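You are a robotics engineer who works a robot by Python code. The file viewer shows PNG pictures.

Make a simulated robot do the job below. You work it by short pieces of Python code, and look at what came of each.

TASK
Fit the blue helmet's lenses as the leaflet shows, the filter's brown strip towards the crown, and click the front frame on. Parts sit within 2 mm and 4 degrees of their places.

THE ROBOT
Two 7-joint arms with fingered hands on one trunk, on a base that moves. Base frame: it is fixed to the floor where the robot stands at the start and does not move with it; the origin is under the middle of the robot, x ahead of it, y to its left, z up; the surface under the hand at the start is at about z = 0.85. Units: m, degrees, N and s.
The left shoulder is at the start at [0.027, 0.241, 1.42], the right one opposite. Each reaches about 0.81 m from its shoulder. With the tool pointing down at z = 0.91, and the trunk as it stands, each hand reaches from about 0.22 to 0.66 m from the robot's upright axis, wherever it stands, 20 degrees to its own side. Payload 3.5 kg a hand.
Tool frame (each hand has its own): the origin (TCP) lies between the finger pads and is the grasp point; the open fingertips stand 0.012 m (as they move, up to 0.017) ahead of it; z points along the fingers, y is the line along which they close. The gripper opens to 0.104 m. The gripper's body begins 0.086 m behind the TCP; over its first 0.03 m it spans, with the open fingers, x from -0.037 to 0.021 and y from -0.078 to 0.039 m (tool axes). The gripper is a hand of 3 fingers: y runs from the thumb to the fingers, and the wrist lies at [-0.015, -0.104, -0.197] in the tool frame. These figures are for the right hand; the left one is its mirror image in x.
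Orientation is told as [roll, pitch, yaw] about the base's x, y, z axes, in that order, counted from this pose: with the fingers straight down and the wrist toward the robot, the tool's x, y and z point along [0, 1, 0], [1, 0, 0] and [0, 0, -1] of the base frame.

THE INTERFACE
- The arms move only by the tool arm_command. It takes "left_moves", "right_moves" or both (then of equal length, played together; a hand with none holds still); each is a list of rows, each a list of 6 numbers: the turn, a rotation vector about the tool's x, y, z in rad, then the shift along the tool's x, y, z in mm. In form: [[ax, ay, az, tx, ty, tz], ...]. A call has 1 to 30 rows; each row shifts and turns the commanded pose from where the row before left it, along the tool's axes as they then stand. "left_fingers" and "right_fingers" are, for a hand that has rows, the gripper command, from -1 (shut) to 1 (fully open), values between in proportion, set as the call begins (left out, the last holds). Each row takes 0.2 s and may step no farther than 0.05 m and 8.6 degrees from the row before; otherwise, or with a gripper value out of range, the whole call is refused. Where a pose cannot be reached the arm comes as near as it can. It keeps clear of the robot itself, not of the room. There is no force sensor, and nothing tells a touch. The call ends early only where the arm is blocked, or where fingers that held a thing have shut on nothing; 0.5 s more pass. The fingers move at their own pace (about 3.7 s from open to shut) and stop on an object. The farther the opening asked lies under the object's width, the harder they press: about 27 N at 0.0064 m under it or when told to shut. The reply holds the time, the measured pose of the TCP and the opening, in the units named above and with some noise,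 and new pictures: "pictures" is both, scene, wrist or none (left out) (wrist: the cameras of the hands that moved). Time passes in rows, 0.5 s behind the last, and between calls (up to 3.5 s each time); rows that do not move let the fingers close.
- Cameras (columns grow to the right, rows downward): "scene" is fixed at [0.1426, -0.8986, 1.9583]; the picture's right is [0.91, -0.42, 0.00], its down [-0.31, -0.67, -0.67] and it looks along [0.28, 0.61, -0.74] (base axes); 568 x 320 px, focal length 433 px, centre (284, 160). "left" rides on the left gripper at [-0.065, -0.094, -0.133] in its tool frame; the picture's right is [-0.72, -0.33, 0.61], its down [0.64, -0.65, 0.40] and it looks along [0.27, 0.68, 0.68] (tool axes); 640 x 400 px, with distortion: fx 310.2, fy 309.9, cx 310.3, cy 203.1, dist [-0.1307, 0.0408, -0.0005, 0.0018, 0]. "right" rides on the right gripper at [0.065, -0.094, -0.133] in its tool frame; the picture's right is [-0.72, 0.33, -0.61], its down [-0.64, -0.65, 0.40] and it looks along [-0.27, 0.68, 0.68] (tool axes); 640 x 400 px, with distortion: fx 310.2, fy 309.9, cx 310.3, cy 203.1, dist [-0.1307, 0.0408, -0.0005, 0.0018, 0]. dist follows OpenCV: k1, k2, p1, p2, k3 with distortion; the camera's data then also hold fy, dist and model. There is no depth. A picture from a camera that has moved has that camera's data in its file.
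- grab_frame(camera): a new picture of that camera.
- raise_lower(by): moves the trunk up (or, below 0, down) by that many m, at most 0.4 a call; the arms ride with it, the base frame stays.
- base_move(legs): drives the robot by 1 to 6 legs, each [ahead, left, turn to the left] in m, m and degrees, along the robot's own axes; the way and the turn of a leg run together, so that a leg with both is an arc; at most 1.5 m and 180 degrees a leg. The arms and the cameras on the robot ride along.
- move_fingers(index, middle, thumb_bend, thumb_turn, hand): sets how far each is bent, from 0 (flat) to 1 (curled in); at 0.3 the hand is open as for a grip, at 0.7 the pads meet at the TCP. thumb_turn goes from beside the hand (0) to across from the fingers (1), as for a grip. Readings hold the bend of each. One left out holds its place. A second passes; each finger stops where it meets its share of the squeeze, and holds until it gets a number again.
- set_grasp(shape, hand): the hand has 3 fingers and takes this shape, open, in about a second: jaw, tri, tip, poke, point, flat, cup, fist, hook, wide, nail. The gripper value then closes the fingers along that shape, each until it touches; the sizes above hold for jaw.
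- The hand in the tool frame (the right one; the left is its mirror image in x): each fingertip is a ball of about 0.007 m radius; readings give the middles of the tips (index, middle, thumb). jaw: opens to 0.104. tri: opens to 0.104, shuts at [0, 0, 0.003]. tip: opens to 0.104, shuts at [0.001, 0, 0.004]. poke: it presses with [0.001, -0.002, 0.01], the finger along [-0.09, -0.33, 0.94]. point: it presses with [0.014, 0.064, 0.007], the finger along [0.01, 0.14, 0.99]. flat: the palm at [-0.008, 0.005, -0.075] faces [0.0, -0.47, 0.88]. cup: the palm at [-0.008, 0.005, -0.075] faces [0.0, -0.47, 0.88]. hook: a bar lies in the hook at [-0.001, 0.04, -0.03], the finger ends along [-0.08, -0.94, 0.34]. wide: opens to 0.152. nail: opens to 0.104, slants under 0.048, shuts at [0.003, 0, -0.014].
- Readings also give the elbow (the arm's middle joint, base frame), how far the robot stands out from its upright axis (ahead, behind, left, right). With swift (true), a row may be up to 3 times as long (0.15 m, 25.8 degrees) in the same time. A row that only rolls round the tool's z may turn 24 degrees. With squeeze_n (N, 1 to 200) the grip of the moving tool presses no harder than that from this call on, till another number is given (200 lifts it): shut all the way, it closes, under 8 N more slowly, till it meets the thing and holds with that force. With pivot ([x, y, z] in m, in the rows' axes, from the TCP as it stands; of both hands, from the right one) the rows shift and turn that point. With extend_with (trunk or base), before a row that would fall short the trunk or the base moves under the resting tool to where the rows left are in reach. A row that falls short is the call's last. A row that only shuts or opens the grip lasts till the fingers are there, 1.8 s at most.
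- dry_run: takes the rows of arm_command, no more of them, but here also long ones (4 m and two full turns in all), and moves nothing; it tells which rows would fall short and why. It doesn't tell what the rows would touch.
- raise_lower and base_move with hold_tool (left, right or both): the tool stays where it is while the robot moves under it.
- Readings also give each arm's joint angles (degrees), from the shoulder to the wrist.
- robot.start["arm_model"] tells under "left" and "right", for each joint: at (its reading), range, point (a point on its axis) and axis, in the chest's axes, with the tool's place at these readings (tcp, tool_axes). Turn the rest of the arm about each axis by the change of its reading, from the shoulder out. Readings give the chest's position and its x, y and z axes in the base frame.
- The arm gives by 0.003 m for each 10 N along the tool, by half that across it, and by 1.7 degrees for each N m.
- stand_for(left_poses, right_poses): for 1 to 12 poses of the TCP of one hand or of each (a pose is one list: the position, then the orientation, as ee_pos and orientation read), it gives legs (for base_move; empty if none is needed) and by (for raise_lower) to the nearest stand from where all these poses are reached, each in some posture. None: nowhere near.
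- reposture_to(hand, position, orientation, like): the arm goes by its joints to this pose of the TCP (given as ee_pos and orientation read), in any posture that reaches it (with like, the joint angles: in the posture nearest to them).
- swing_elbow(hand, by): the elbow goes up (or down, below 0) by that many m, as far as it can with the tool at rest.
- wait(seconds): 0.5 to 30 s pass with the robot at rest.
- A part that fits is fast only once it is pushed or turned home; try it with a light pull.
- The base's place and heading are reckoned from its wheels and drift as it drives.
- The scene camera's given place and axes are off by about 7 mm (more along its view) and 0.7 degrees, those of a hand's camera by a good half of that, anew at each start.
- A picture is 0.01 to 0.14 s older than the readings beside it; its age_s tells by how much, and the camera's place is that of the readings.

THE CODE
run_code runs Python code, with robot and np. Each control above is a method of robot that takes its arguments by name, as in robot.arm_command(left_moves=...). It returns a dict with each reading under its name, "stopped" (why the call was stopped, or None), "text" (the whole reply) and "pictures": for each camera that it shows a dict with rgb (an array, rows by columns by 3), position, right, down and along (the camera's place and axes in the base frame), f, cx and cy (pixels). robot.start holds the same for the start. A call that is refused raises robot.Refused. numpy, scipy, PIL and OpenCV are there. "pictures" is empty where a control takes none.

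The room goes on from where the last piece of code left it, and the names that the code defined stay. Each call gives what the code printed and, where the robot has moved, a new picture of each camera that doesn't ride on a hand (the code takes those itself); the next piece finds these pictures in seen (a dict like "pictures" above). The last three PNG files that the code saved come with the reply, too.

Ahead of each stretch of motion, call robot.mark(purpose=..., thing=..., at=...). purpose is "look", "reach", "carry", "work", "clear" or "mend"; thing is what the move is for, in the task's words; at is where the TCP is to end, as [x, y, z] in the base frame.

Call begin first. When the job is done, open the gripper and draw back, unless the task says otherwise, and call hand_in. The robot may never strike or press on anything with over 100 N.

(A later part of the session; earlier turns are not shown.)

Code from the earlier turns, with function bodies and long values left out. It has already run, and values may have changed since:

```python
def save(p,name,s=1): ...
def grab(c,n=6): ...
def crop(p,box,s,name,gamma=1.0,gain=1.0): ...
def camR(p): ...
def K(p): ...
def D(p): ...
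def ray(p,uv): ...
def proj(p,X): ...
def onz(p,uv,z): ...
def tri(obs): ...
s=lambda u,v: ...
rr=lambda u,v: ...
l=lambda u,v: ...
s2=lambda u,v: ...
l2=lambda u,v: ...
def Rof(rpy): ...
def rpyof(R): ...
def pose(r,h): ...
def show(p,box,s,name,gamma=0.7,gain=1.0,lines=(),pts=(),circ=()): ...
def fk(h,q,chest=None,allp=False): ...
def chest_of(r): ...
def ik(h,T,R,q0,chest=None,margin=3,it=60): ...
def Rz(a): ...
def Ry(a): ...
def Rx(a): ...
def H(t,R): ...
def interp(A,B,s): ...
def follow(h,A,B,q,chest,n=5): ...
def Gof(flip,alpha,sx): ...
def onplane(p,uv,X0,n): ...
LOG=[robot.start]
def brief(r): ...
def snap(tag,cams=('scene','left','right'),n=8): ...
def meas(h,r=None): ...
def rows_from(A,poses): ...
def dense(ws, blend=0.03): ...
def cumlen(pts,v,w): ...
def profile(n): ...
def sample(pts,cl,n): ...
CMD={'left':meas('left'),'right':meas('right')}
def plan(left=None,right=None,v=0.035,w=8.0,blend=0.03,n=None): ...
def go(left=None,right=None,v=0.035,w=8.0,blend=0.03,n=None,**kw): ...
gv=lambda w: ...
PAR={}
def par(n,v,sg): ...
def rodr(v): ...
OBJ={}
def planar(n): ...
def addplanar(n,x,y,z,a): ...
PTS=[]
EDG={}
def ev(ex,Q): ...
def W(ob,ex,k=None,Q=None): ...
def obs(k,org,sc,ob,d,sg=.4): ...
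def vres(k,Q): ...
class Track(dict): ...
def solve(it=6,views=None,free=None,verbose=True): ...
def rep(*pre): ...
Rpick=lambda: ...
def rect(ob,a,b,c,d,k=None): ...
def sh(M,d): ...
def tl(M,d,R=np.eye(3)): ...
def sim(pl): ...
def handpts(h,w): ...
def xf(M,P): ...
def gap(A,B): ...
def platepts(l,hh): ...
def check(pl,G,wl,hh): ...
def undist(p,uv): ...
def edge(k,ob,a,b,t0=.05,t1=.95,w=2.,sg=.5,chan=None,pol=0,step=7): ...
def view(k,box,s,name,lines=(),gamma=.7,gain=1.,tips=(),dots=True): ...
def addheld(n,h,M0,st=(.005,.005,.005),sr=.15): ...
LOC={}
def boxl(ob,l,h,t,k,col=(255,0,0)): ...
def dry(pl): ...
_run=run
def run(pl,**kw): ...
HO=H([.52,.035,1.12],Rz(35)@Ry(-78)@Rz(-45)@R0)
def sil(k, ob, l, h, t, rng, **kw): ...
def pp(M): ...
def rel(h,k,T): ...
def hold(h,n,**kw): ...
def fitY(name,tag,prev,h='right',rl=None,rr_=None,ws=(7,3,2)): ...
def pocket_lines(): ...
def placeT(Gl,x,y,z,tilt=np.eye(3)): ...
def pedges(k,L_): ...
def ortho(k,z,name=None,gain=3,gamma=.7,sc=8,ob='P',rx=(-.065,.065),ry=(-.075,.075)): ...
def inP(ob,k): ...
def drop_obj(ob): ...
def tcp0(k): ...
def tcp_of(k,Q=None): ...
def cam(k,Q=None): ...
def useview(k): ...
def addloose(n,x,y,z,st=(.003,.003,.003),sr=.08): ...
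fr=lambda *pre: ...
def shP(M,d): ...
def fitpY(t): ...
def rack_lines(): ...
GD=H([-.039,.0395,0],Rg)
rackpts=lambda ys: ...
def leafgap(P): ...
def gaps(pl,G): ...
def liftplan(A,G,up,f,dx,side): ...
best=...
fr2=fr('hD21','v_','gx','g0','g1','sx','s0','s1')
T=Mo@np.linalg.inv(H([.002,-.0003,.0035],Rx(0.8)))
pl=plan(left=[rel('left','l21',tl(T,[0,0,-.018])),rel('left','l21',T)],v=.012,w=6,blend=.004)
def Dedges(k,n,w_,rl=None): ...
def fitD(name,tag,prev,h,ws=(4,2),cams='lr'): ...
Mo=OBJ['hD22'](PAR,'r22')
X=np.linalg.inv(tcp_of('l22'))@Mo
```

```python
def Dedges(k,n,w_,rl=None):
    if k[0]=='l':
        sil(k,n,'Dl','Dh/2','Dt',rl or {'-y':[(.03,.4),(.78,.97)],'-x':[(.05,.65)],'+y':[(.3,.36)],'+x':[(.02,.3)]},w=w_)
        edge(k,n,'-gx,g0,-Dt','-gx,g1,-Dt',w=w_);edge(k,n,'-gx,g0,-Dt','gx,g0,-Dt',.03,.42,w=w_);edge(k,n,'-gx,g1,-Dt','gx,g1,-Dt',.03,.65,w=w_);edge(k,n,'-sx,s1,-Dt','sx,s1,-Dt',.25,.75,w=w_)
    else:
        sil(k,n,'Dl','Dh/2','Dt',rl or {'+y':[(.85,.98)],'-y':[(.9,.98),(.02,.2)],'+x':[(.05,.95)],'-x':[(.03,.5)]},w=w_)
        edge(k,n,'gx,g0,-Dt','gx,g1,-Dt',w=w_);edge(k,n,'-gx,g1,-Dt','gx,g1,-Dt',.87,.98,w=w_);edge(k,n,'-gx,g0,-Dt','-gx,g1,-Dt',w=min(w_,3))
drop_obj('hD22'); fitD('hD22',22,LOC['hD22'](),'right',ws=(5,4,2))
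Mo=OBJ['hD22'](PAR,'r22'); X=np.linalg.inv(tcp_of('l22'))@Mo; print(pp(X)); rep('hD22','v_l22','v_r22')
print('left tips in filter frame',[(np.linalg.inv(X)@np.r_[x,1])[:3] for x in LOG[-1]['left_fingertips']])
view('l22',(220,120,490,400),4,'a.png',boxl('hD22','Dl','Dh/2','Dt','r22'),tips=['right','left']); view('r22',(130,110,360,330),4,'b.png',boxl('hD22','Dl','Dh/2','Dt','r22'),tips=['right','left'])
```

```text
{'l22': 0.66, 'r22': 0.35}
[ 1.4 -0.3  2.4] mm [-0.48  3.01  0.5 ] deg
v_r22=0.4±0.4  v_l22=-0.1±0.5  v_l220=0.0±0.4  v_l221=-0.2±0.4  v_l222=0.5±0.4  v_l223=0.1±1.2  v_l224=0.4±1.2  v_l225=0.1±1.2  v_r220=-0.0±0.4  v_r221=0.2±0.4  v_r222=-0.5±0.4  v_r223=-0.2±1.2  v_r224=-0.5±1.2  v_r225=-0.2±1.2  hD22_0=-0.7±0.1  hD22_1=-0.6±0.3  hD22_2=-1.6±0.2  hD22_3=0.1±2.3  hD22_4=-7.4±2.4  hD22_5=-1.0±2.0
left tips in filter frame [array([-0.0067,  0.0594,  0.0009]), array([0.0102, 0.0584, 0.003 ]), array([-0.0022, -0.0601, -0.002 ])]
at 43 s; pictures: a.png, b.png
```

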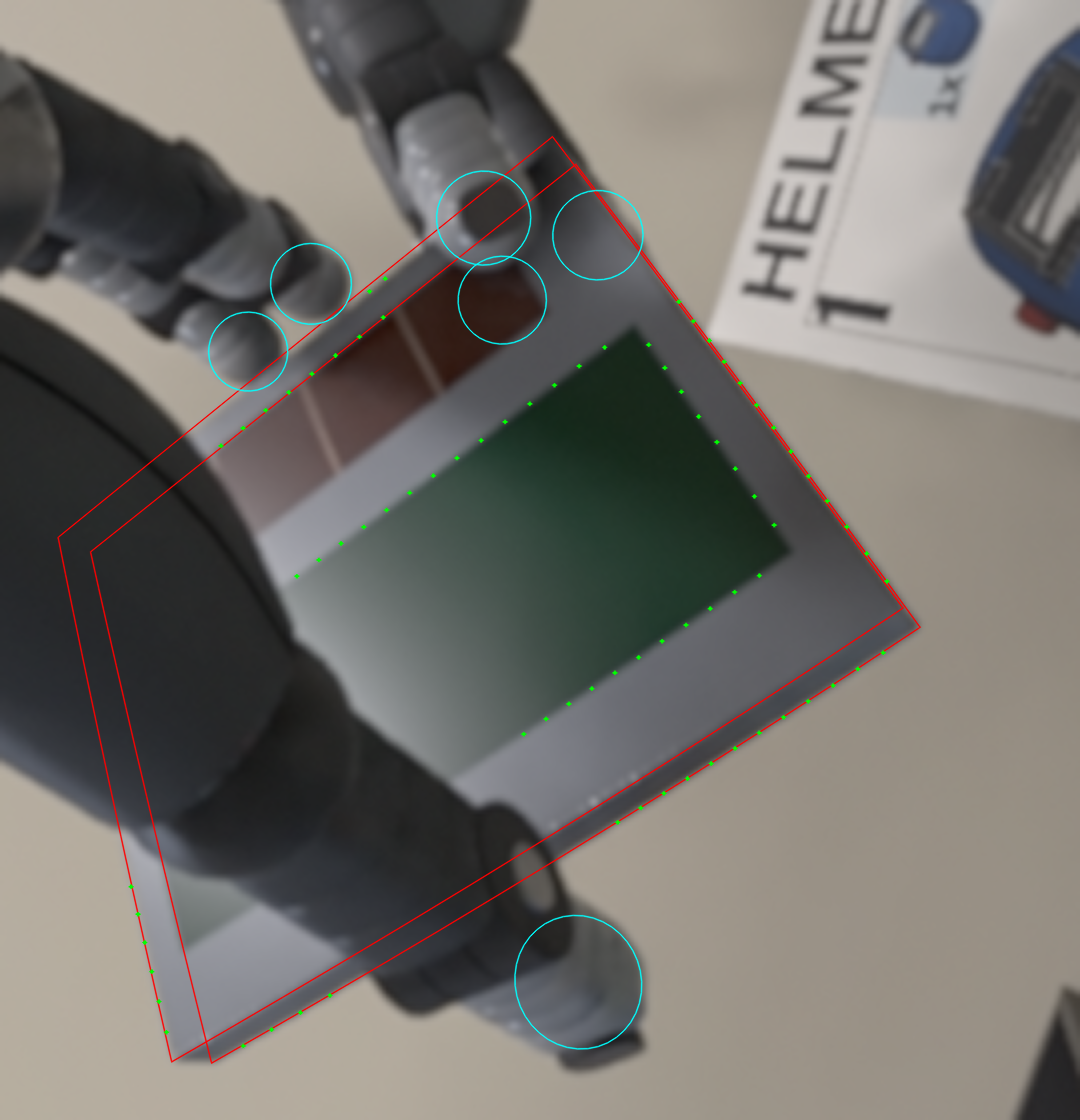

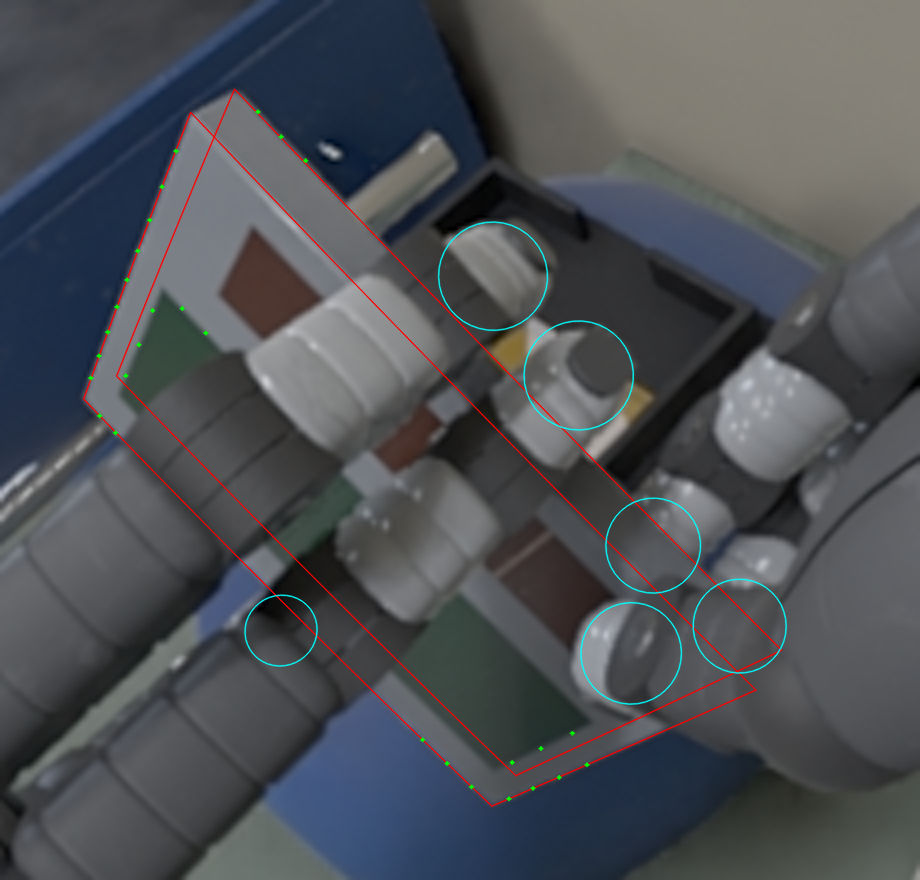

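```python
T=rel('left','l22',Mo@np.linalg.inv(H([.002,-.0003,.0026],Rx(0.8))))
r=_run({'left':[T]*5},left_fingers=gv(.079),squeeze_n=14)
snap(23,('left','right'));useview('l23');useview('r23')
fitD('hD23',23,LOC['hD22'](),'right',ws=(6,4,2))
Mo=OBJ['hD23'](PAR,'r23'); X=np.linalg.inv(tcp_of('l23'))@Mo; print(pp(X)); rep('hD23')
print('left tips in filter frame',[(np.linalg.inv(X)@np.r_[x,1])[:3] for x in LOG[-1]['left_fingertips']])
view('l23',(220,120,490,400),4,'a.png',boxl('hD23','Dl','Dh/2','Dt','r23'),tips=['right','left']); view('r23',(130,110,360,330),4,'b.png',boxl('hD23','Dl','Dh/2','Dt','r23'),tips=['right','left'])
```

```text
t 44.4 stopped None
left [0.5231, 0.0345, 1.1107] [62.6, -48.7, -43.2] w 0.0836 bend [0.38, 0.38, 0.38, 0.98] q [43.9, 13.9, -82.2, 98.6, -59.3, -83.7, 53.2]
    tips [[-0.0063, 0.0491, 0.004], [0.0108, 0.0486, 0.004], [-0.0002, -0.0504, 0.0027]]
right [0.5518, -0.0115, 1.1188] [44.9, 12.3, 35.2] w 0.0019 bend [0.69, 0.7, 0.7, 1.0] q [62.5, 2.5, -22.3, 50.3, 64.8, -87.1, 6.6]
    tips [[0.0052, 0.0091, 0.0036], [-0.0128, 0.0069, 0.0027], [-0.0005, -0.0091, 0.0025]]
left err mm [ 0.3 -0.2 -1.3] deg [0.12 0.25 0.31]
{'l23': 0.69, 'r23': 0.4}
[ 1.2 -0.7  2.2] mm [ 0.58  1.16 -0.75] deg
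hD23_0=-0.6±0.1  hD23_1=-0.4±0.3  hD23_2=-0.9±0.1  hD23_3=-1.1±2.3  hD23_4=23.7±2.4  hD23_5=-9.1±2.0
left tips in filter frame [array([-0.0082,  0.0497,  0.0011]), array([0.0089, 0.0494, 0.0015]), array([-0.0008, -0.0497,  0.001 ])]
at 44 s; pictures: scene, a.png, b.png
```

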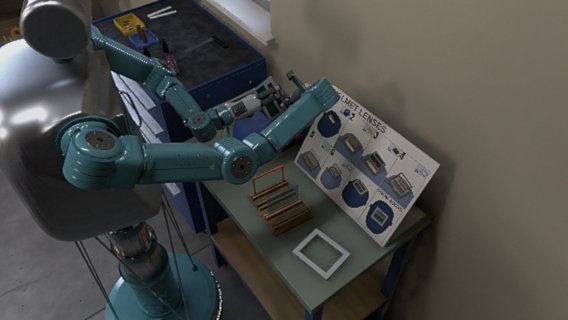

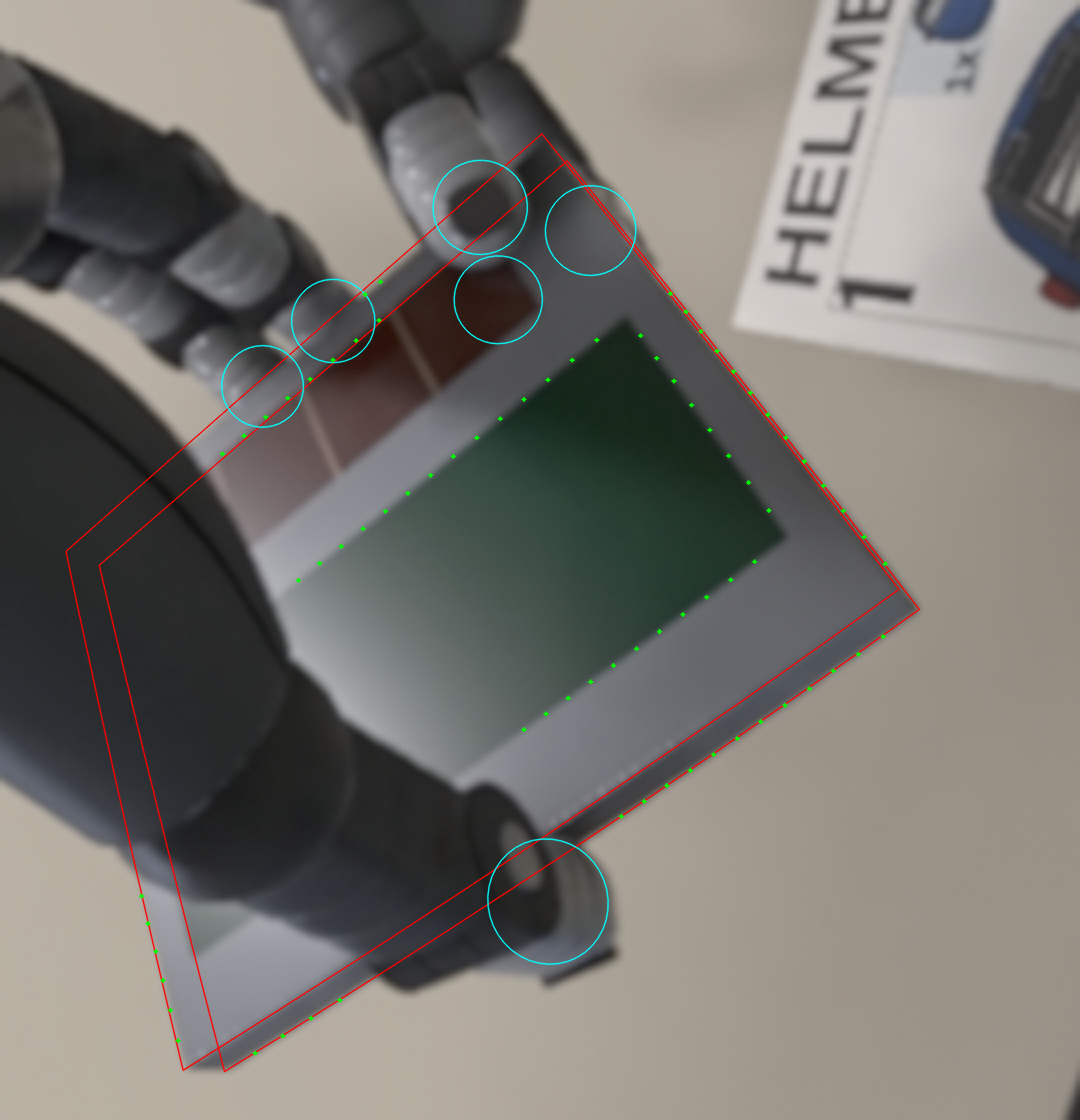

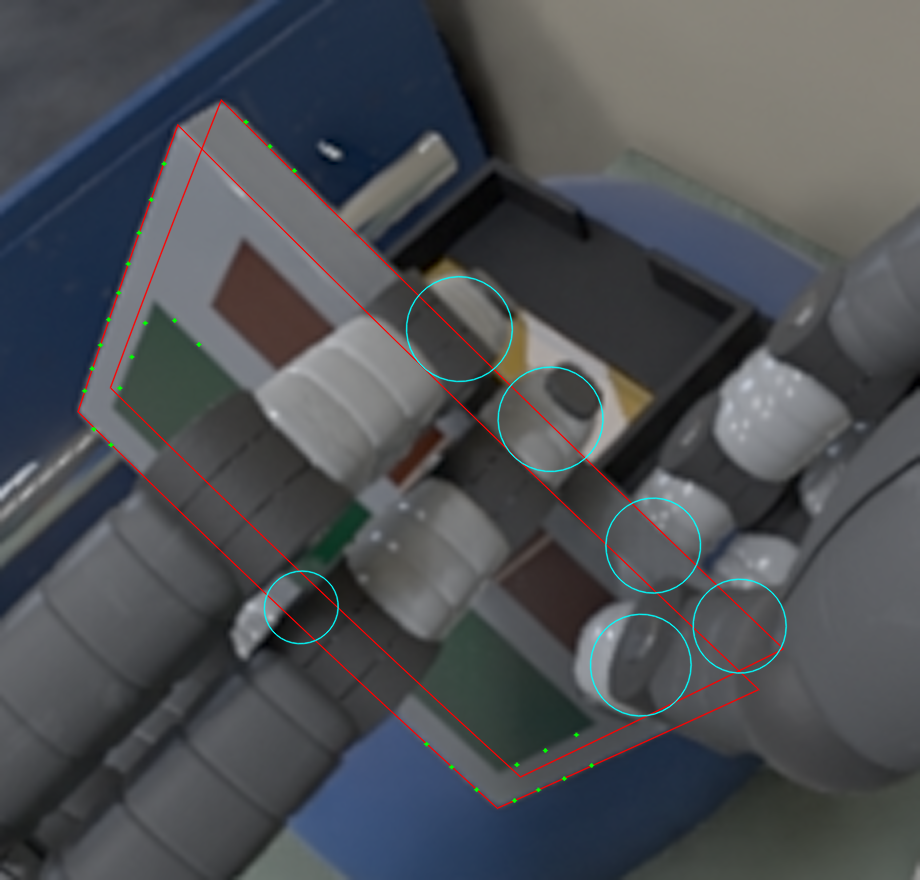

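```python
def letgo(thing):
    A=CMD['right']
    robot.mark(purpose='clear',thing=thing,at=[float(x) for x in tl(A,[-.008,0,-.028])[:3,3]])
    return run({'right':[A,A,A,tl(A,[-.001,0,-.004]),tl(A,[-.004,0,-.014]),tl(A,[-.007,0,-.024]),tl(A,[-.008,0,-.028])]},right_fingers=gv(.022))
r=letgo('filter')
snap(24,('left',),4);useview('l24')
fitD('gD24',24,X,'left',ws=(6,4,2),cams='l'); Gl=LOC['gD24'](); print(pp(Gl))
assert abs(r['left_grip_width']-.0836)<.002 and np.linalg.norm(Gl[:3,3]-X[:3,3])<.003
T=placeT(Gl,0,0,.036)
pl=plan(left=[sh(T,[-.006,-.016,.055]),T],v=.025,w=7)
print([round(gap(xf(a@Gl,platepts(.055,.045)),xf(CMD['right'],handpts('right',0.021))),3) for a in pl['left']])
print([round(xf(a@Gl,platepts(.055,.045))[:,2].min(),3) for a in pl['left']])
assert min(gap(xf(a@Gl,platepts(.055,.045)),xf(CMD['right'],handpts('right',0.021))) for a in pl['left'])>.006
robot.mark(purpose='carry',thing='filter',at=[float(x) for x in placeT(Gl,0,0,.011)[:3,3]])
r=run(pl)
snap(25);useview('l25');useview('r25')
fitD('gD25',25,Gl,'left',ws=(6,4,2),cams='l'); Gl=LOC['gD25'](); print(pp(Gl),'in pocket',pp(inP('gD25','l25')))
view('l25',(200,110,510,400),4,'a.png',boxl('gD25','Dl','Dh/2','Dt','r25')+pocket_lines(),gamma=.55); view('r25',(170,100,360,290),6,'b.png',boxl('gD25','Dl','Dh/2','Dt','r25')+pocket_lines(),gamma=.55)
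```

```text
7 rows: every row is in reach
t 47.2 stopped None
left [0.5232, 0.0346, 1.1105] [62.6, -48.7, -43.2] w 0.0831 bend [0.38, 0.38, 0.38, 0.98] q [43.9, 13.9, -82.2, 98.6, -59.3, -83.7, 53.3]
    tips [[-0.0063, 0.0491, 0.004], [0.011, 0.0488, 0.0046], [0.0004, -0.0509, 0.0027]]
right [0.5701, -0.0304, 1.1331] [45.1, 12.2, 35.1] w 0.0207 bend [0.62, 0.62, 0.62, 1.0] q [68.2, 2.7, -21.3, 41.2, 65.8, -87.7, 2.0]
    tips [[0.0056, 0.018, 0.004], [-0.0115, 0.0184, 0.0044], [-0.0001, -0.019, 0.0023]]
right err mm [ 1.2 -0.8 -1.1] deg [-0.03  0.22  0.08]
{'l24': 0.69}
[ 1.  -0.8  2.4] mm [ 0.15  0.97 -0.86] deg
[0.015, 0.013, 0.014, 0.019, 0.029, 0.041, 0.054, 0.068, 0.08, 0.091, 0.099, 0.108, 0.125, 0.142, 0.152, 0.156]
[np.float64(1.045), np.float64(1.044), np.float64(1.044), np.float64(1.044), np.float64(1.045), np.float64(1.046), np.float64(1.048), np.float64(1.05), np.float64(1.053), np.float64(1.056), np.float64(1.06), np.float64(1.061), np.float64(1.045), np.float64(1.026), np.float64(1.014), np.float64(1.011)]
16 rows: every row is in reach
t 50.8 stopped None
left [0.5867, 0.1617, 1.0104] [-0.9, -0.2, 11.6] w 0.083 bend [0.38, 0.38, 0.38, 0.98] q [44.5, 14.4, -36.2, 83.6, 9.7, -83.2, 44.0]
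    tips [[-0.0063, 0.0491, 0.004], [0.011, 0.0488, 0.0046], [0.0004, -0.0509, 0.0027]]
right [0.57, -0.03, 1.1329] [45.1, 12.2, 35.1] w 0.0207 bend [0.62, 0.62, 0.62, 1.0] q [68.1, 2.7, -21.3, 41.3, 65.8, -87.7, 2.1]
    tips [[0.0056, 0.018, 0.004], [-0.0115, 0.0184, 0.0044], [-0.0001, -0.019, 0.0023]]
left err mm [-0.1  0.9 -2.6] deg [ 0.08 -0.02 -0.1 ]
{'l25': 0.89}
[ 0.7 -1.4  1.7] mm [ 0.77  0.77 -1.01] deg in pocket [-0.4  0.2 34.4] mm [-0.11  0.66  0.16] deg
at 51 s; pictures: scene, a.png, b.png
```

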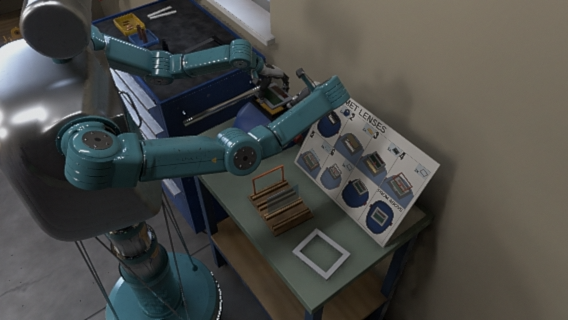

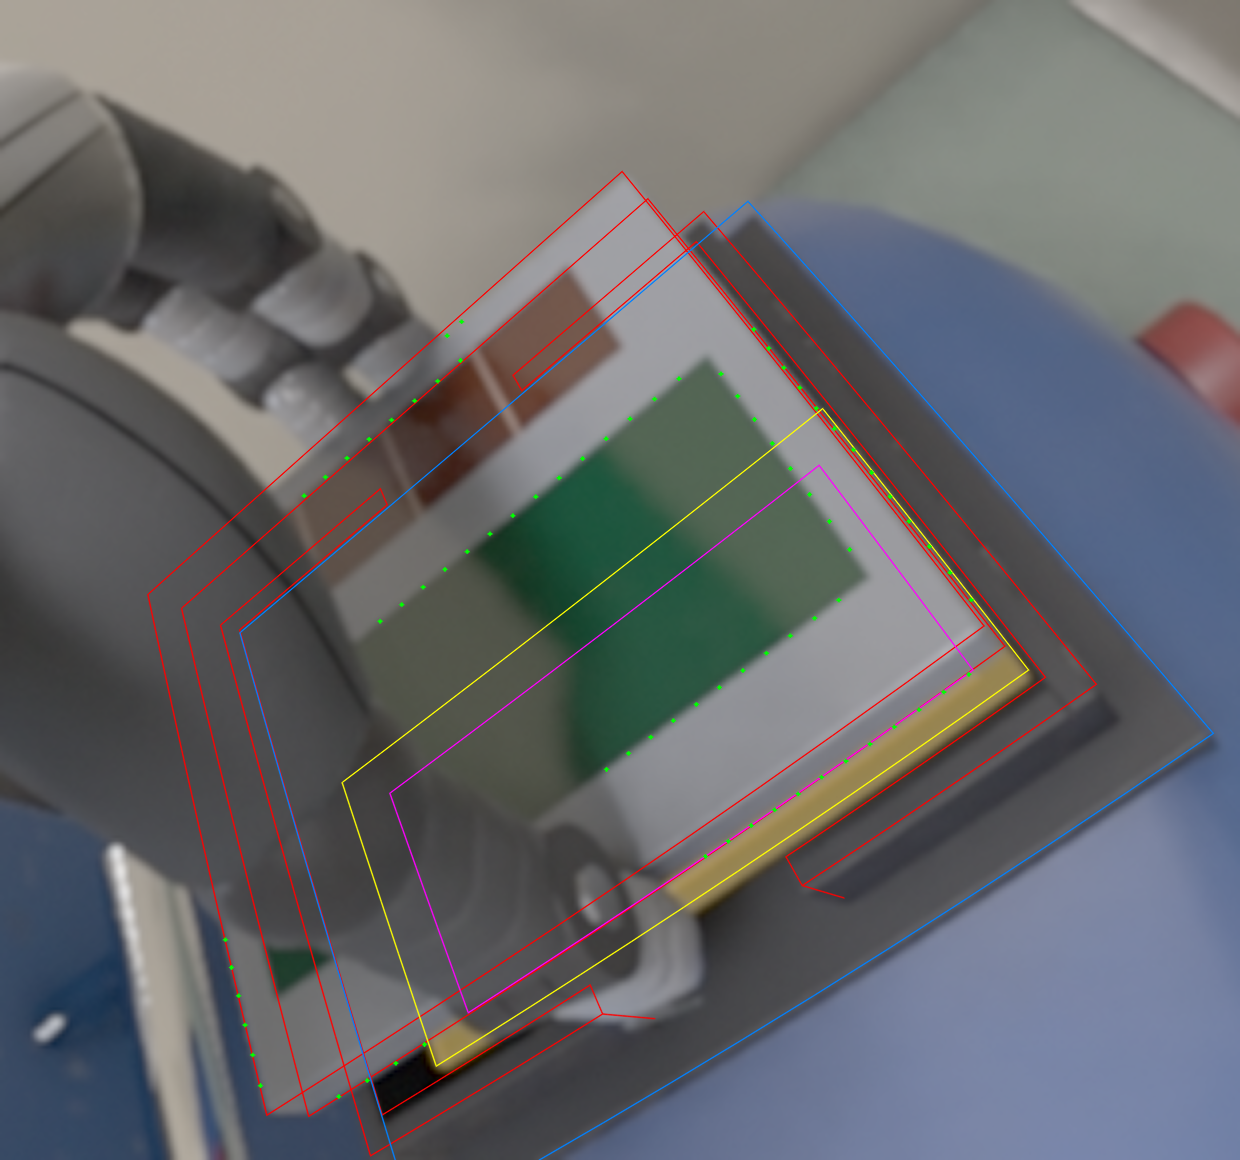

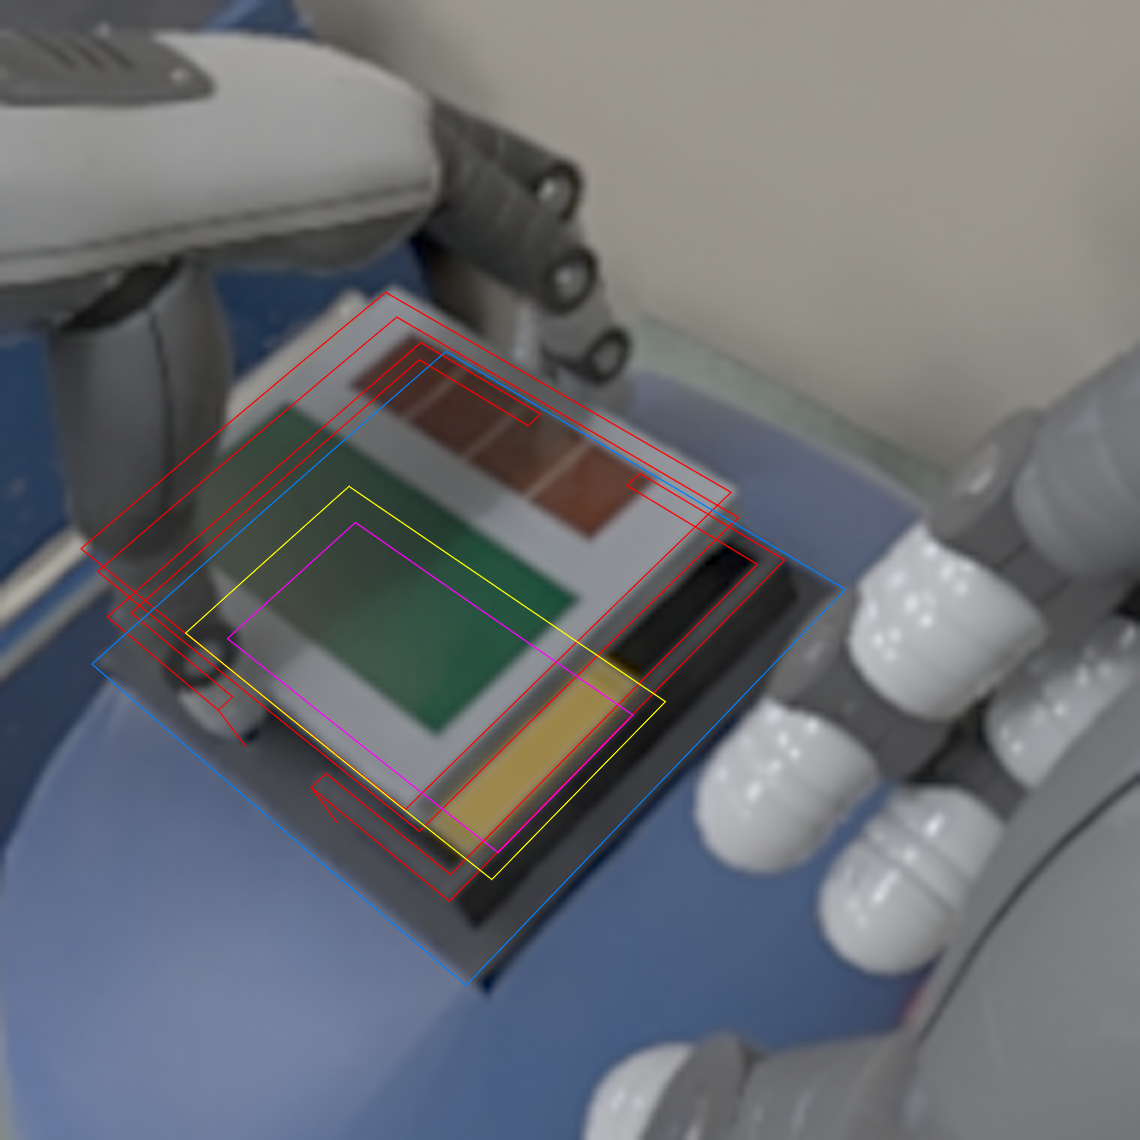

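```python
kw=dict(chan='sqrt',w=3,sg=.6)
PL2=[('-ba,-bb,0','ba,-bb,0',.05,.92),('-oa,-ob,wh','-oa,-nw,wh',.1,.9),('-oa,-ob,0','-oa,-nw,0',.1,.9),('-oa+wt,ob-wt,wh','-oa+wt,nw,wh',.03,.2),('-oa,-ob,wh','oa,-ob,wh',.05,.9),('-ba,-bb,0','-ba,bb,0',.05,.7),('ba,-bb,0','ba,-ob,0',.15,.7),('oa,-ob,wh','oa,-ob+wt,wh',.2,.9)]
PR2=[('oa,-ob,wh','-oa,-ob,wh',.05,.95),('oa,-ob,0','-oa,-ob,0',.05,.95),('-ba,-bb,0','-ba,bb,0',.05,.9),('oa,-ob+wt,wh','-oa,-ob+wt,wh',.06,.35)]
def Dtop(l_,r_,n,w_):
    sil(l_,n,'Dl','Dh/2','Dt',{'-y':[(.03,.4),(.78,.97)],'-x':[(.05,.85)],'+y':[(.03,.36)],'+x':[(.02,.3)]},w=w_)
    for a,b,t0,t1 in [('-gx,g0,-Dt','-gx,g1,-Dt',.05,.95),('-gx,g0,-Dt','gx,g0,-Dt',.03,.42),('-gx,g1,-Dt','gx,g1,-Dt',.03,.65),('-sx,s1,-Dt','sx,s1,-Dt',.03,.7),('-sx,s0,-Dt','sx,s0,-Dt',.03,.7),('-sx,s0,-Dt','-sx,s1,-Dt',.1,.9),('gx,g0,-Dt','gx,g1,-Dt',.04,.16)]: edge(l_,n,a,b,t0,t1,w=w_)
    sil(r_,n,'Dl','Dh/2','Dt',{'-y':[(.03,.35)],'+y':[(.03,.25)],'+x':[(.55,.75)]},w=w_)
    for a,b,t0,t1 in [('-gx,g0,-Dt','-gx,g1,-Dt',.05,.95),('-gx,g0,-Dt','gx,g0,-Dt',.03,.7),('-gx,g1,-Dt','gx,g1,-Dt',.03,.97),('-sx,s1,-Dt','sx,s1,-Dt',.03,.97),('-sx,s0,-Dt','sx,s0,-Dt',.03,.97),('-sx,s0,-Dt','-sx,s1,-Dt',.1,.9),('sx,s0,-Dt','sx,s1,-Dt',.1,.9),('gx,g0,-Dt','gx,g1,-Dt',.6,.95)]: edge(r_,n,a,b,t0,t1,w=w_)
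def eres(k):
    for key,(rays,sg) in list(EDG[k].items()):
        p=cam(k); A,B=(W(key[0],key[1],k)-p['position'])@camR(p); nn=np.cross(A,B); print(k,key,(rays@nn/np.hypot(*nn[:2])*310).round(1))
for w_ in (3,1.5):
    kw['w']=w_; pedges('l25',PL2); pedges('r25',PR2); Dtop('l25','r25','gD25',w_); solve(3,verbose=False)
eres('l25');eres('r25')
rep('m_l','m_r','P','o','wt','wh','b','n','D','gx','g0','g1','s','v_l25','v_r25')
Gl=LOC['gD25'](); print(pp(Gl),'in pocket',pp(inP('gD25','l25')))
ortho('l25',PAR['wh'],'a.png',2.5,.8);
```

```text
l25 ('gD25', '[(-Dl,-Dh/2,Dt),(Dl,-Dh/2,Dt)]') [-0.2  0.  -0.1  0.   0.1  0.1  0.2  0.2  0.2  0.3  0.3  0.3]
l25 ('gD25', '[(-Dl,-Dh/2,Dt ),(Dl,-Dh/2,Dt)]') [-0.2 -0.3 -0.2  0.2]
l25 ('gD25', '[(-Dl,-Dh/2,Dt),(-Dl,Dh/2,Dt)]') [ 0.6  0.7  0.5  0.5  0.7  0.7  0.1 -0.2 -0.2 -0.1  0.1  0.2  0.1 -0. ]
l25 ('gD25', '[(-Dl,Dh/2,-Dt),(Dl,Dh/2,-Dt)]') [-0.1 -0.1 -0.  -0.  -0.  -0.  -0.1 -0.3]
l25 ('gD25', '[(Dl,-Dh/2,-Dt),(Dl,Dh/2,-Dt)]') [ 0.3  0.1 -0.1  0.  -0.1 -0.1]
l25 ('gD25', '[(-gx,g0,-Dt),(-gx,g1,-Dt)]') [-0.5 -0.5 -0.5 -0.4 -0.4 -0.4 -0.3 -0.3]
l25 ('gD25', '[(-gx,g0,-Dt),(gx,g0,-Dt)]') [-0.2 -0.2 -0.1 -0.  -0.   0.1  0.1  0.1  0.1  0.2  0.2]
l25 ('gD25', '[(-gx,g1,-Dt),(gx,g1,-Dt)]') [-0.3 -0.2 -0.2 -0.2 -0.2 -0.3 -0.2 -0.2 -0.1 -0.   0.1  0.2  0.2  0.3]
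l25 ('gD25', '[(-sx,s1,-Dt),(sx,s1,-Dt)]') [-0.  -0.   0.1  0.1 -0.  -0.1  0.1  0.2  0.3  0.4  0.3]
l25 ('P', '[(-ba,-bb,0),(ba,-bb,0)]') [-0.1 -0.2 -0.2 -0.4 -0.3 -0.4 -0.4 -0.4 -0.5 -0.5 -0.5 -0.4 -0.5 -0.4]
l25 ('P', '[(-oa,-ob,wh),(-oa,-nw,wh)]') [-0.1 -0.  -0.1 -0.1 -0.1 -0.2 -0.1 -0.3 -0.2 -0.2]
l25 ('P', '[(-oa,-ob,0),(-oa,-nw,0)]') [ 0.2  0.1 -0.   0.1  0.1  0.1 -0.   0.1  0.1]
l25 ('P', '[(-oa+wt,ob-wt,wh),(-oa+wt,nw,wh)]') [-0.1 -0. ]
l25 ('P', '[(-oa,-ob,wh),(oa,-ob,wh)]') [ 0.4  0.5  0.6  0.7  0.6  0.3 -0.1 -0.6  0.6  0.5  0.6  0.  -0.3]
l25 ('P', '[(-ba,-bb,0),(-ba,bb,0)]') [-0.1  0.1 -0.  -0.  -0.  -0.  -0.  -0.1 -0.1 -0.1 -0.2 -0.2 -0.2 -0.2]
l25 ('P', '[(ba,-bb,0),(ba,-ob,0)]') [2.9]
l25 ('P', '[(oa,-ob,wh),(oa,-ob+wt,wh)]') [0.3 0.2]
l25 ('gD25', '[(-sx,s0,-Dt),(sx,s0,-Dt)]') [-0.1 -0.1  0.   0.   0.   0.1  0.1  0.1  0.   0.1  0.   0. ]
l25 ('gD25', '[(-sx,s0,-Dt),(-sx,s1,-Dt)]') [-0.1 -0.1]
l25 ('gD25', '[(gx,g0,-Dt),(gx,g1,-Dt)]') [0.2 0.2]
r25 ('P', '[(oa,-ob,wh),(-oa,-ob,wh)]') [-0.1 -0.  -0.   0.1 -0.1 -0.1 -0.1 -0.1 -0.1  0. ]
r25 ('P', '[(oa,-ob,0),(-oa,-ob,0)]') [-0.2 -0.2 -0.1 -0.1 -0.1 -0.  -0.  -0.  -0.1]
r25 ('P', '[(-ba,-bb,0),(-ba,bb,0)]') [0.5 0.5 0.5 0.4 0.4 0.8 0.6 0.5 0.5 0.3]
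r25 ('P', '[(oa,-ob+wt,wh),(-oa,-ob+wt,wh)]') [0.2 0.2 0.1]
r25 ('gD25', '[(-Dl,-Dh/2,Dt),(Dl,-Dh/2,Dt)]') [-0.3 -0.3 -0.2]
r25 ('gD25', '[(-Dl,Dh/2,-Dt),(Dl,Dh/2,-Dt)]') [-0. -0.]
r25 ('gD25', '[(Dl,-Dh/2,-Dt),(Dl,Dh/2,-Dt)]') [-0.  -0.1]
r25 ('gD25', '[(-gx,g0,-Dt),(-gx,g1,-Dt)]') [-0.1 -0.1 -0.1 -0.1]
r25 ('gD25', '[(-gx,g0,-Dt),(gx,g0,-Dt)]') [-0.1  0.   0.   0.   0.   0. ]
r25 ('gD25', '[(-gx,g1,-Dt),(gx,g1,-Dt)]') [-0.3 -0.2 -0.2 -0.  -0.   0.   0.1]
r25 ('gD25', '[(-sx,s1,-Dt),(sx,s1,-Dt)]') [-0.2 -0.1 -0.1 -0.  -0.  -0. ]
r25 ('gD25', '[(-sx,s0,-Dt),(sx,s0,-Dt)]') [-0.2 -0.2 -0.2 -0.1 -0.1 -0.1]
r25 ('gD25', '[(-sx,s0,-Dt),(-sx,s1,-Dt)]') [-0.2 -0.2]
r25 ('gD25', '[(sx,s0,-Dt),(sx,s1,-Dt)]') [-0.2 -0.1]
r25 ('gD25', '[(gx,g0,-Dt),(gx,g1,-Dt)]') [-0. -0.]
m_left0=-0.4±0.5  m_left1=1.4±0.4  m_left2=-1.9±0.4  m_left3=2.1±1.3  m_left4=-2.1±1.4  m_left5=-9.4±1.2  m_right0=3.9±0.5  m_right1=-0.6±0.5  m_right2=-4.0±0.4  m_right3=-4.8±1.2  m_right4=-2.7±1.0  m_right5=2.0±1.1  Px=585.9±0.4  Py=161.8±0.5  Pz=974.9±0.4  Pa=219.8±1.4  Dx=0.1±0.1  D1=17.0±2.5  D2=25.4±2.5  Dh=89.7±0.1  Dl=54.8±0.1  oa=49.4±0.1  ob=59.6±0.1  wt=4.3±0.1  wh=14.4±0.1  ba=57.8±0.1  bb=66.4±0.1  nw=16.3±0.1  v_r25=0.6±0.8  v_l25=0.1±1.1  Dt=4.4±0.1  gx=48.4±0.1  g0=-32.6±0.1  g1=7.3±0.1  sx=39.5±0.2  s0=18.2±0.1  s1=38.0±0.1  v_l250=0.7±0.2  v_l251=-0.1±0.2  v_l252=0.5±0.4  v_l253=-0.4±1.2  v_l254=-0.0±1.2  v_l255=-0.7±1.0  v_r250=-0.5±0.3  v_r251=-0.2±0.4  v_r252=0.3±0.5  v_r253=-0.1±1.1  v_r254=0.6±1.2  v_r255=0.5±1.1
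[ 1.  -0.8  2.3] mm [ 1.32  0.78 -0.94] deg in pocket [ 0.7  0.2 33.9] mm [-0.12  1.22  0.01] deg
at 51 s; pictures: a.png
```

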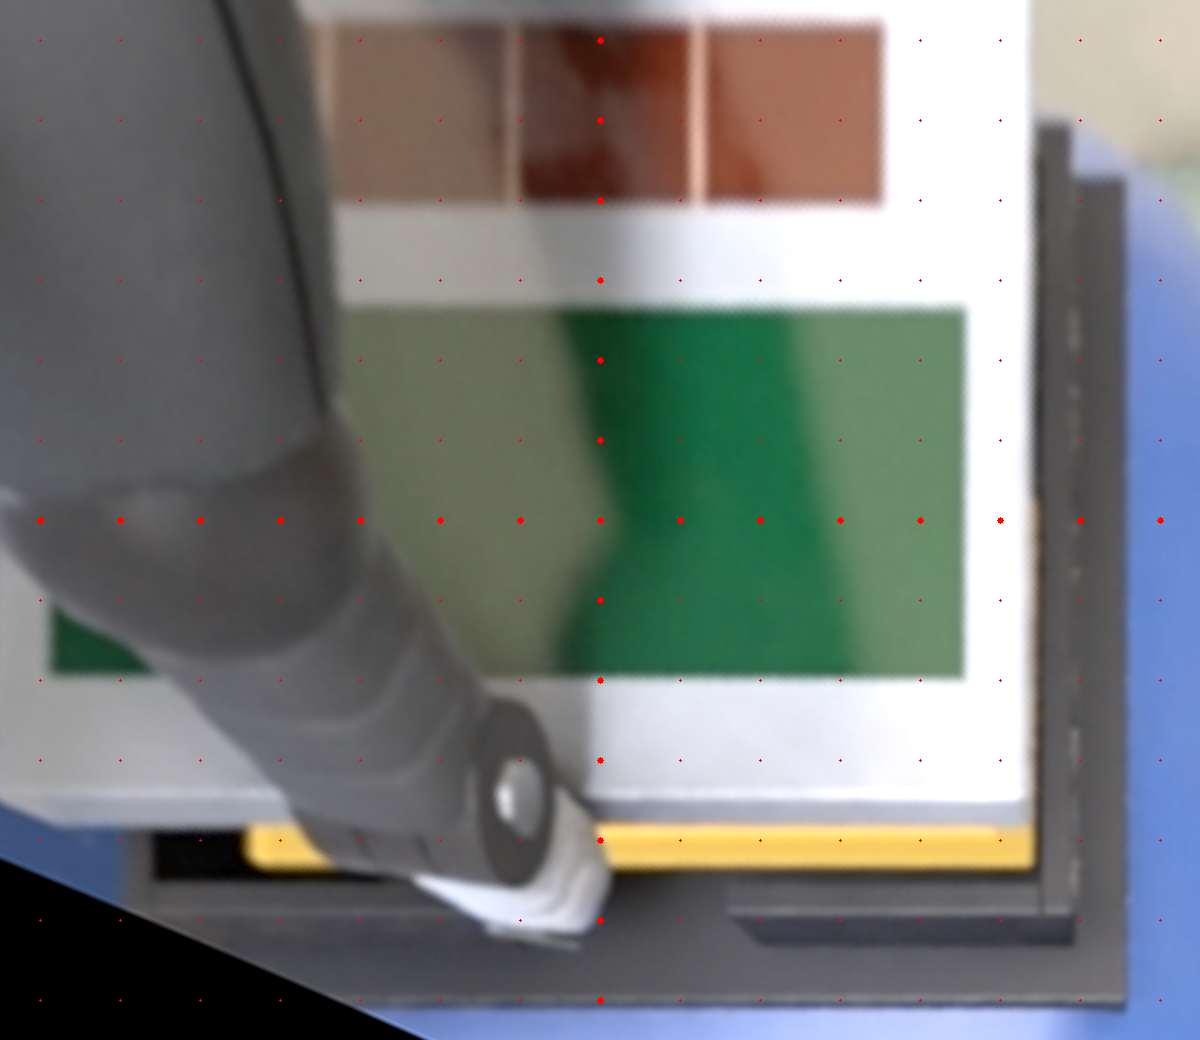

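```python
del EDG['l25'][('P','[(ba,-bb,0),(ba,-ob,0)]')]; PL2=[e for e in PL2 if e[1]!='ba,-ob,0']
r=go(left=[rel('left','l25',placeT(Gl,0,0,.0213))],v=.006,w=2)
def measD(t,prev,same=None):
    snap(t,('left','right'));l_,r_=f'l{t}',f'r{t}';useview(l_);useview(r_)
    n=same or f'gD{t}'
    if not same: addheld(n,'left',prev,st=(.003,.003,.003),sr=.05)
    for w_ in (3,1.5):
        kw['w']=w_; pedges(l_,PL2); pedges(r_,PR2[:3]); Dtop(l_,r_,n,w_); solve(4,views=[l_,r_],free=fr('v_',*([] if same else [n+'_'])))
    print(pp(LOC[n]()),'in pocket',pp(inP(n,l_))); rep('v_'+l_,'v_'+r_)
    view(l_,(200,110,510,400),4,'a.png',boxl(n,'Dl','Dh/2','Dt',r_)+pocket_lines()[:2],gamma=.55); view(r_,(170,120,340,290),6,'b.png',gamma=.55,dots=False)
    return n
n=measD(26,Gl)
```

```text
4 rows: every row is in reach
t 52.1 stopped None
left [0.586, 0.1604, 0.9985] [-0.5, -1.2, 11.7] w 0.083 bend [0.38, 0.38, 0.38, 0.98] q [42.8, 14.6, -36.9, 83.7, 7.9, -81.0, 45.0]
    tips [[-0.0063, 0.0491, 0.004], [0.011, 0.0488, 0.0046], [0.0004, -0.0509, 0.0027]]
right [0.5699, -0.0301, 1.1329] [45.1, 12.2, 35.1] w 0.0207 bend [0.62, 0.62, 0.62, 1.0] q [68.1, 2.7, -21.3, 41.3, 65.8, -87.7, 2.1]
    tips [[0.0056, 0.018, 0.004], [-0.0115, 0.0184, 0.0044], [-0.0001, -0.019, 0.0023]]
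left err mm [-0.1 -0.  -1.9] deg [0.29 0.24 0.02]
{'l26': 0.67, 'r26': 1.39}
{'l26': 0.52, 'r26': 0.38}
[ 1.1 -0.9  2.3] mm [ 1.28  0.73 -0.75] deg in pocket [-0.9  0.5 21.2] mm [ 0.12  0.06 -0.16] deg
v_l260=-0.2±0.1  v_l261=0.5±0.1  v_l262=-0.2±0.3  v_l263=-0.2±1.1  v_l264=-0.5±1.2  v_l265=-0.3±0.9  v_r260=-0.5±0.3  v_r261=-0.1±0.4  v_r262=0.3±0.5  v_r263=-0.1±1.1  v_r264=0.4±1.1  v_r265=0.3±1.1
at 52 s; pictures: scene, a.png, b.png
```

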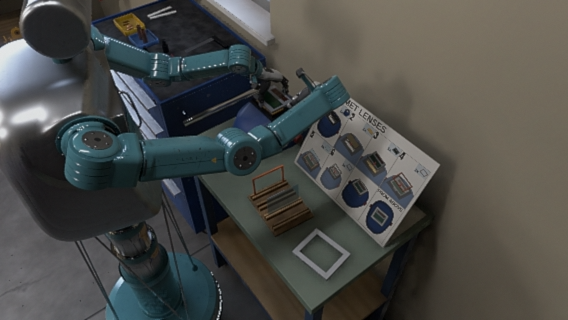

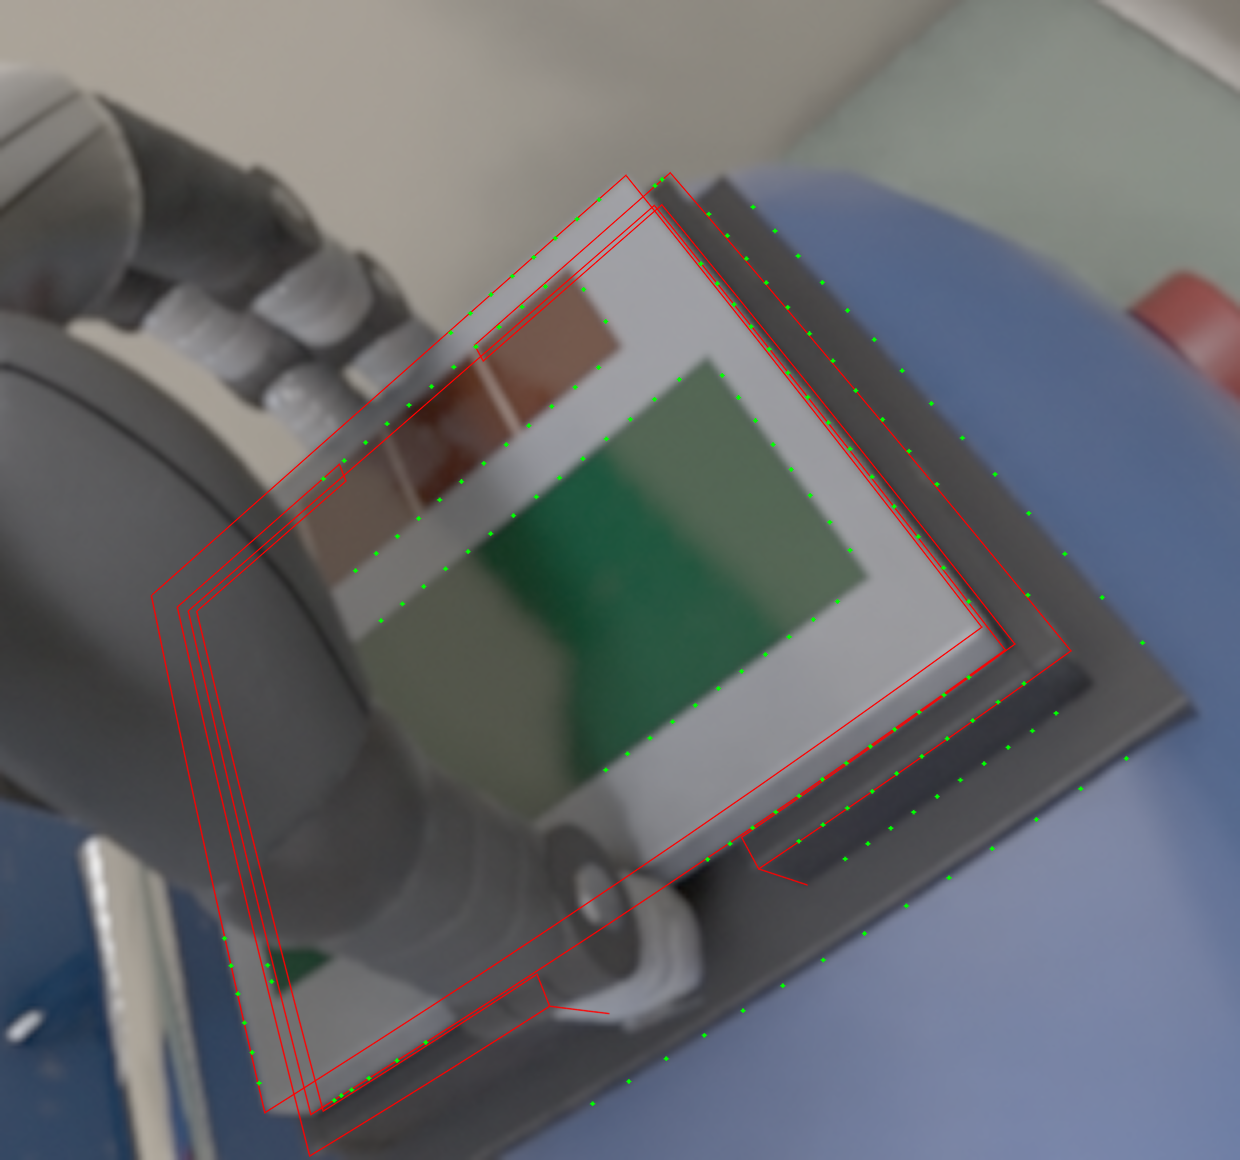

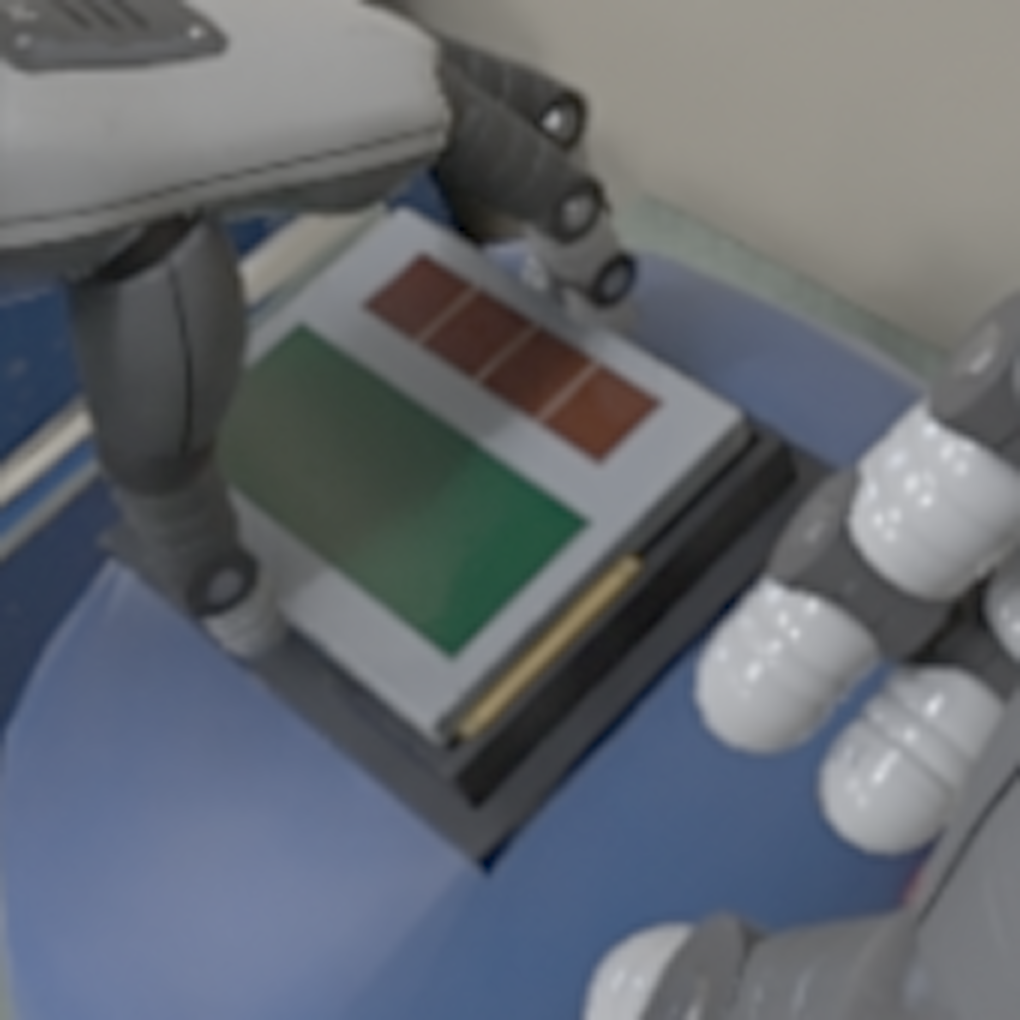

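```python
Gl=LOC[n]()
r=_run({'left':[rel('left','l26',placeT(Gl,0,0,z)) for z in (.0206,.0198,.0185,.0172,.016)]})
n=measD(27,Gl)
```

```text
t 53.4 stopped None
left [0.5874, 0.1597, 0.9943] [-0.6, -1.2, 11.7] w 0.0832 bend [0.38, 0.38, 0.38, 0.99] q [42.7, 14.3, -37.0, 82.8, 7.7, -80.1, 45.1]
    tips [[-0.0063, 0.0491, 0.004], [0.011, 0.0488, 0.0046], [0.0004, -0.0509, 0.0027]]
right [0.57, -0.03, 1.1329] [45.1, 12.2, 35.1] w 0.0207 bend [0.62, 0.62, 0.62, 1.0] q [68.1, 2.7, -21.3, 41.3, 65.8, -87.7, 2.0]
    tips [[0.0056, 0.018, 0.004], [-0.0115, 0.0184, 0.0044], [-0.0001, -0.019, 0.0023]]
left err mm [ 0.3 -0.4 -0.9] deg [ 0.29  0.3  -0.14]
{'l27': 0.83, 'r27': 1.51}
{'l27': 0.8, 'r27': 0.54}
[ 1.6 -0.2  2.9] mm [ 1.01 -1.77 -0.45] deg in pocket [ 0.8 -0.3 16.2] mm [-2.46 -0.18 -0.51] deg
v_l270=-0.2±0.1  v_l271=0.3±0.1  v_l272=-0.1±0.3  v_l273=-0.1±1.1  v_l274=-0.2±1.1  v_l275=-1.2±0.9  v_r270=-0.3±0.3  v_r271=-0.3±0.4  v_r272=0.4±0.5  v_r273=-0.0±1.1  v_r274=0.2±1.1  v_r275=0.0±1.1
at 53 s; pictures: scene, a.png, b.png
```

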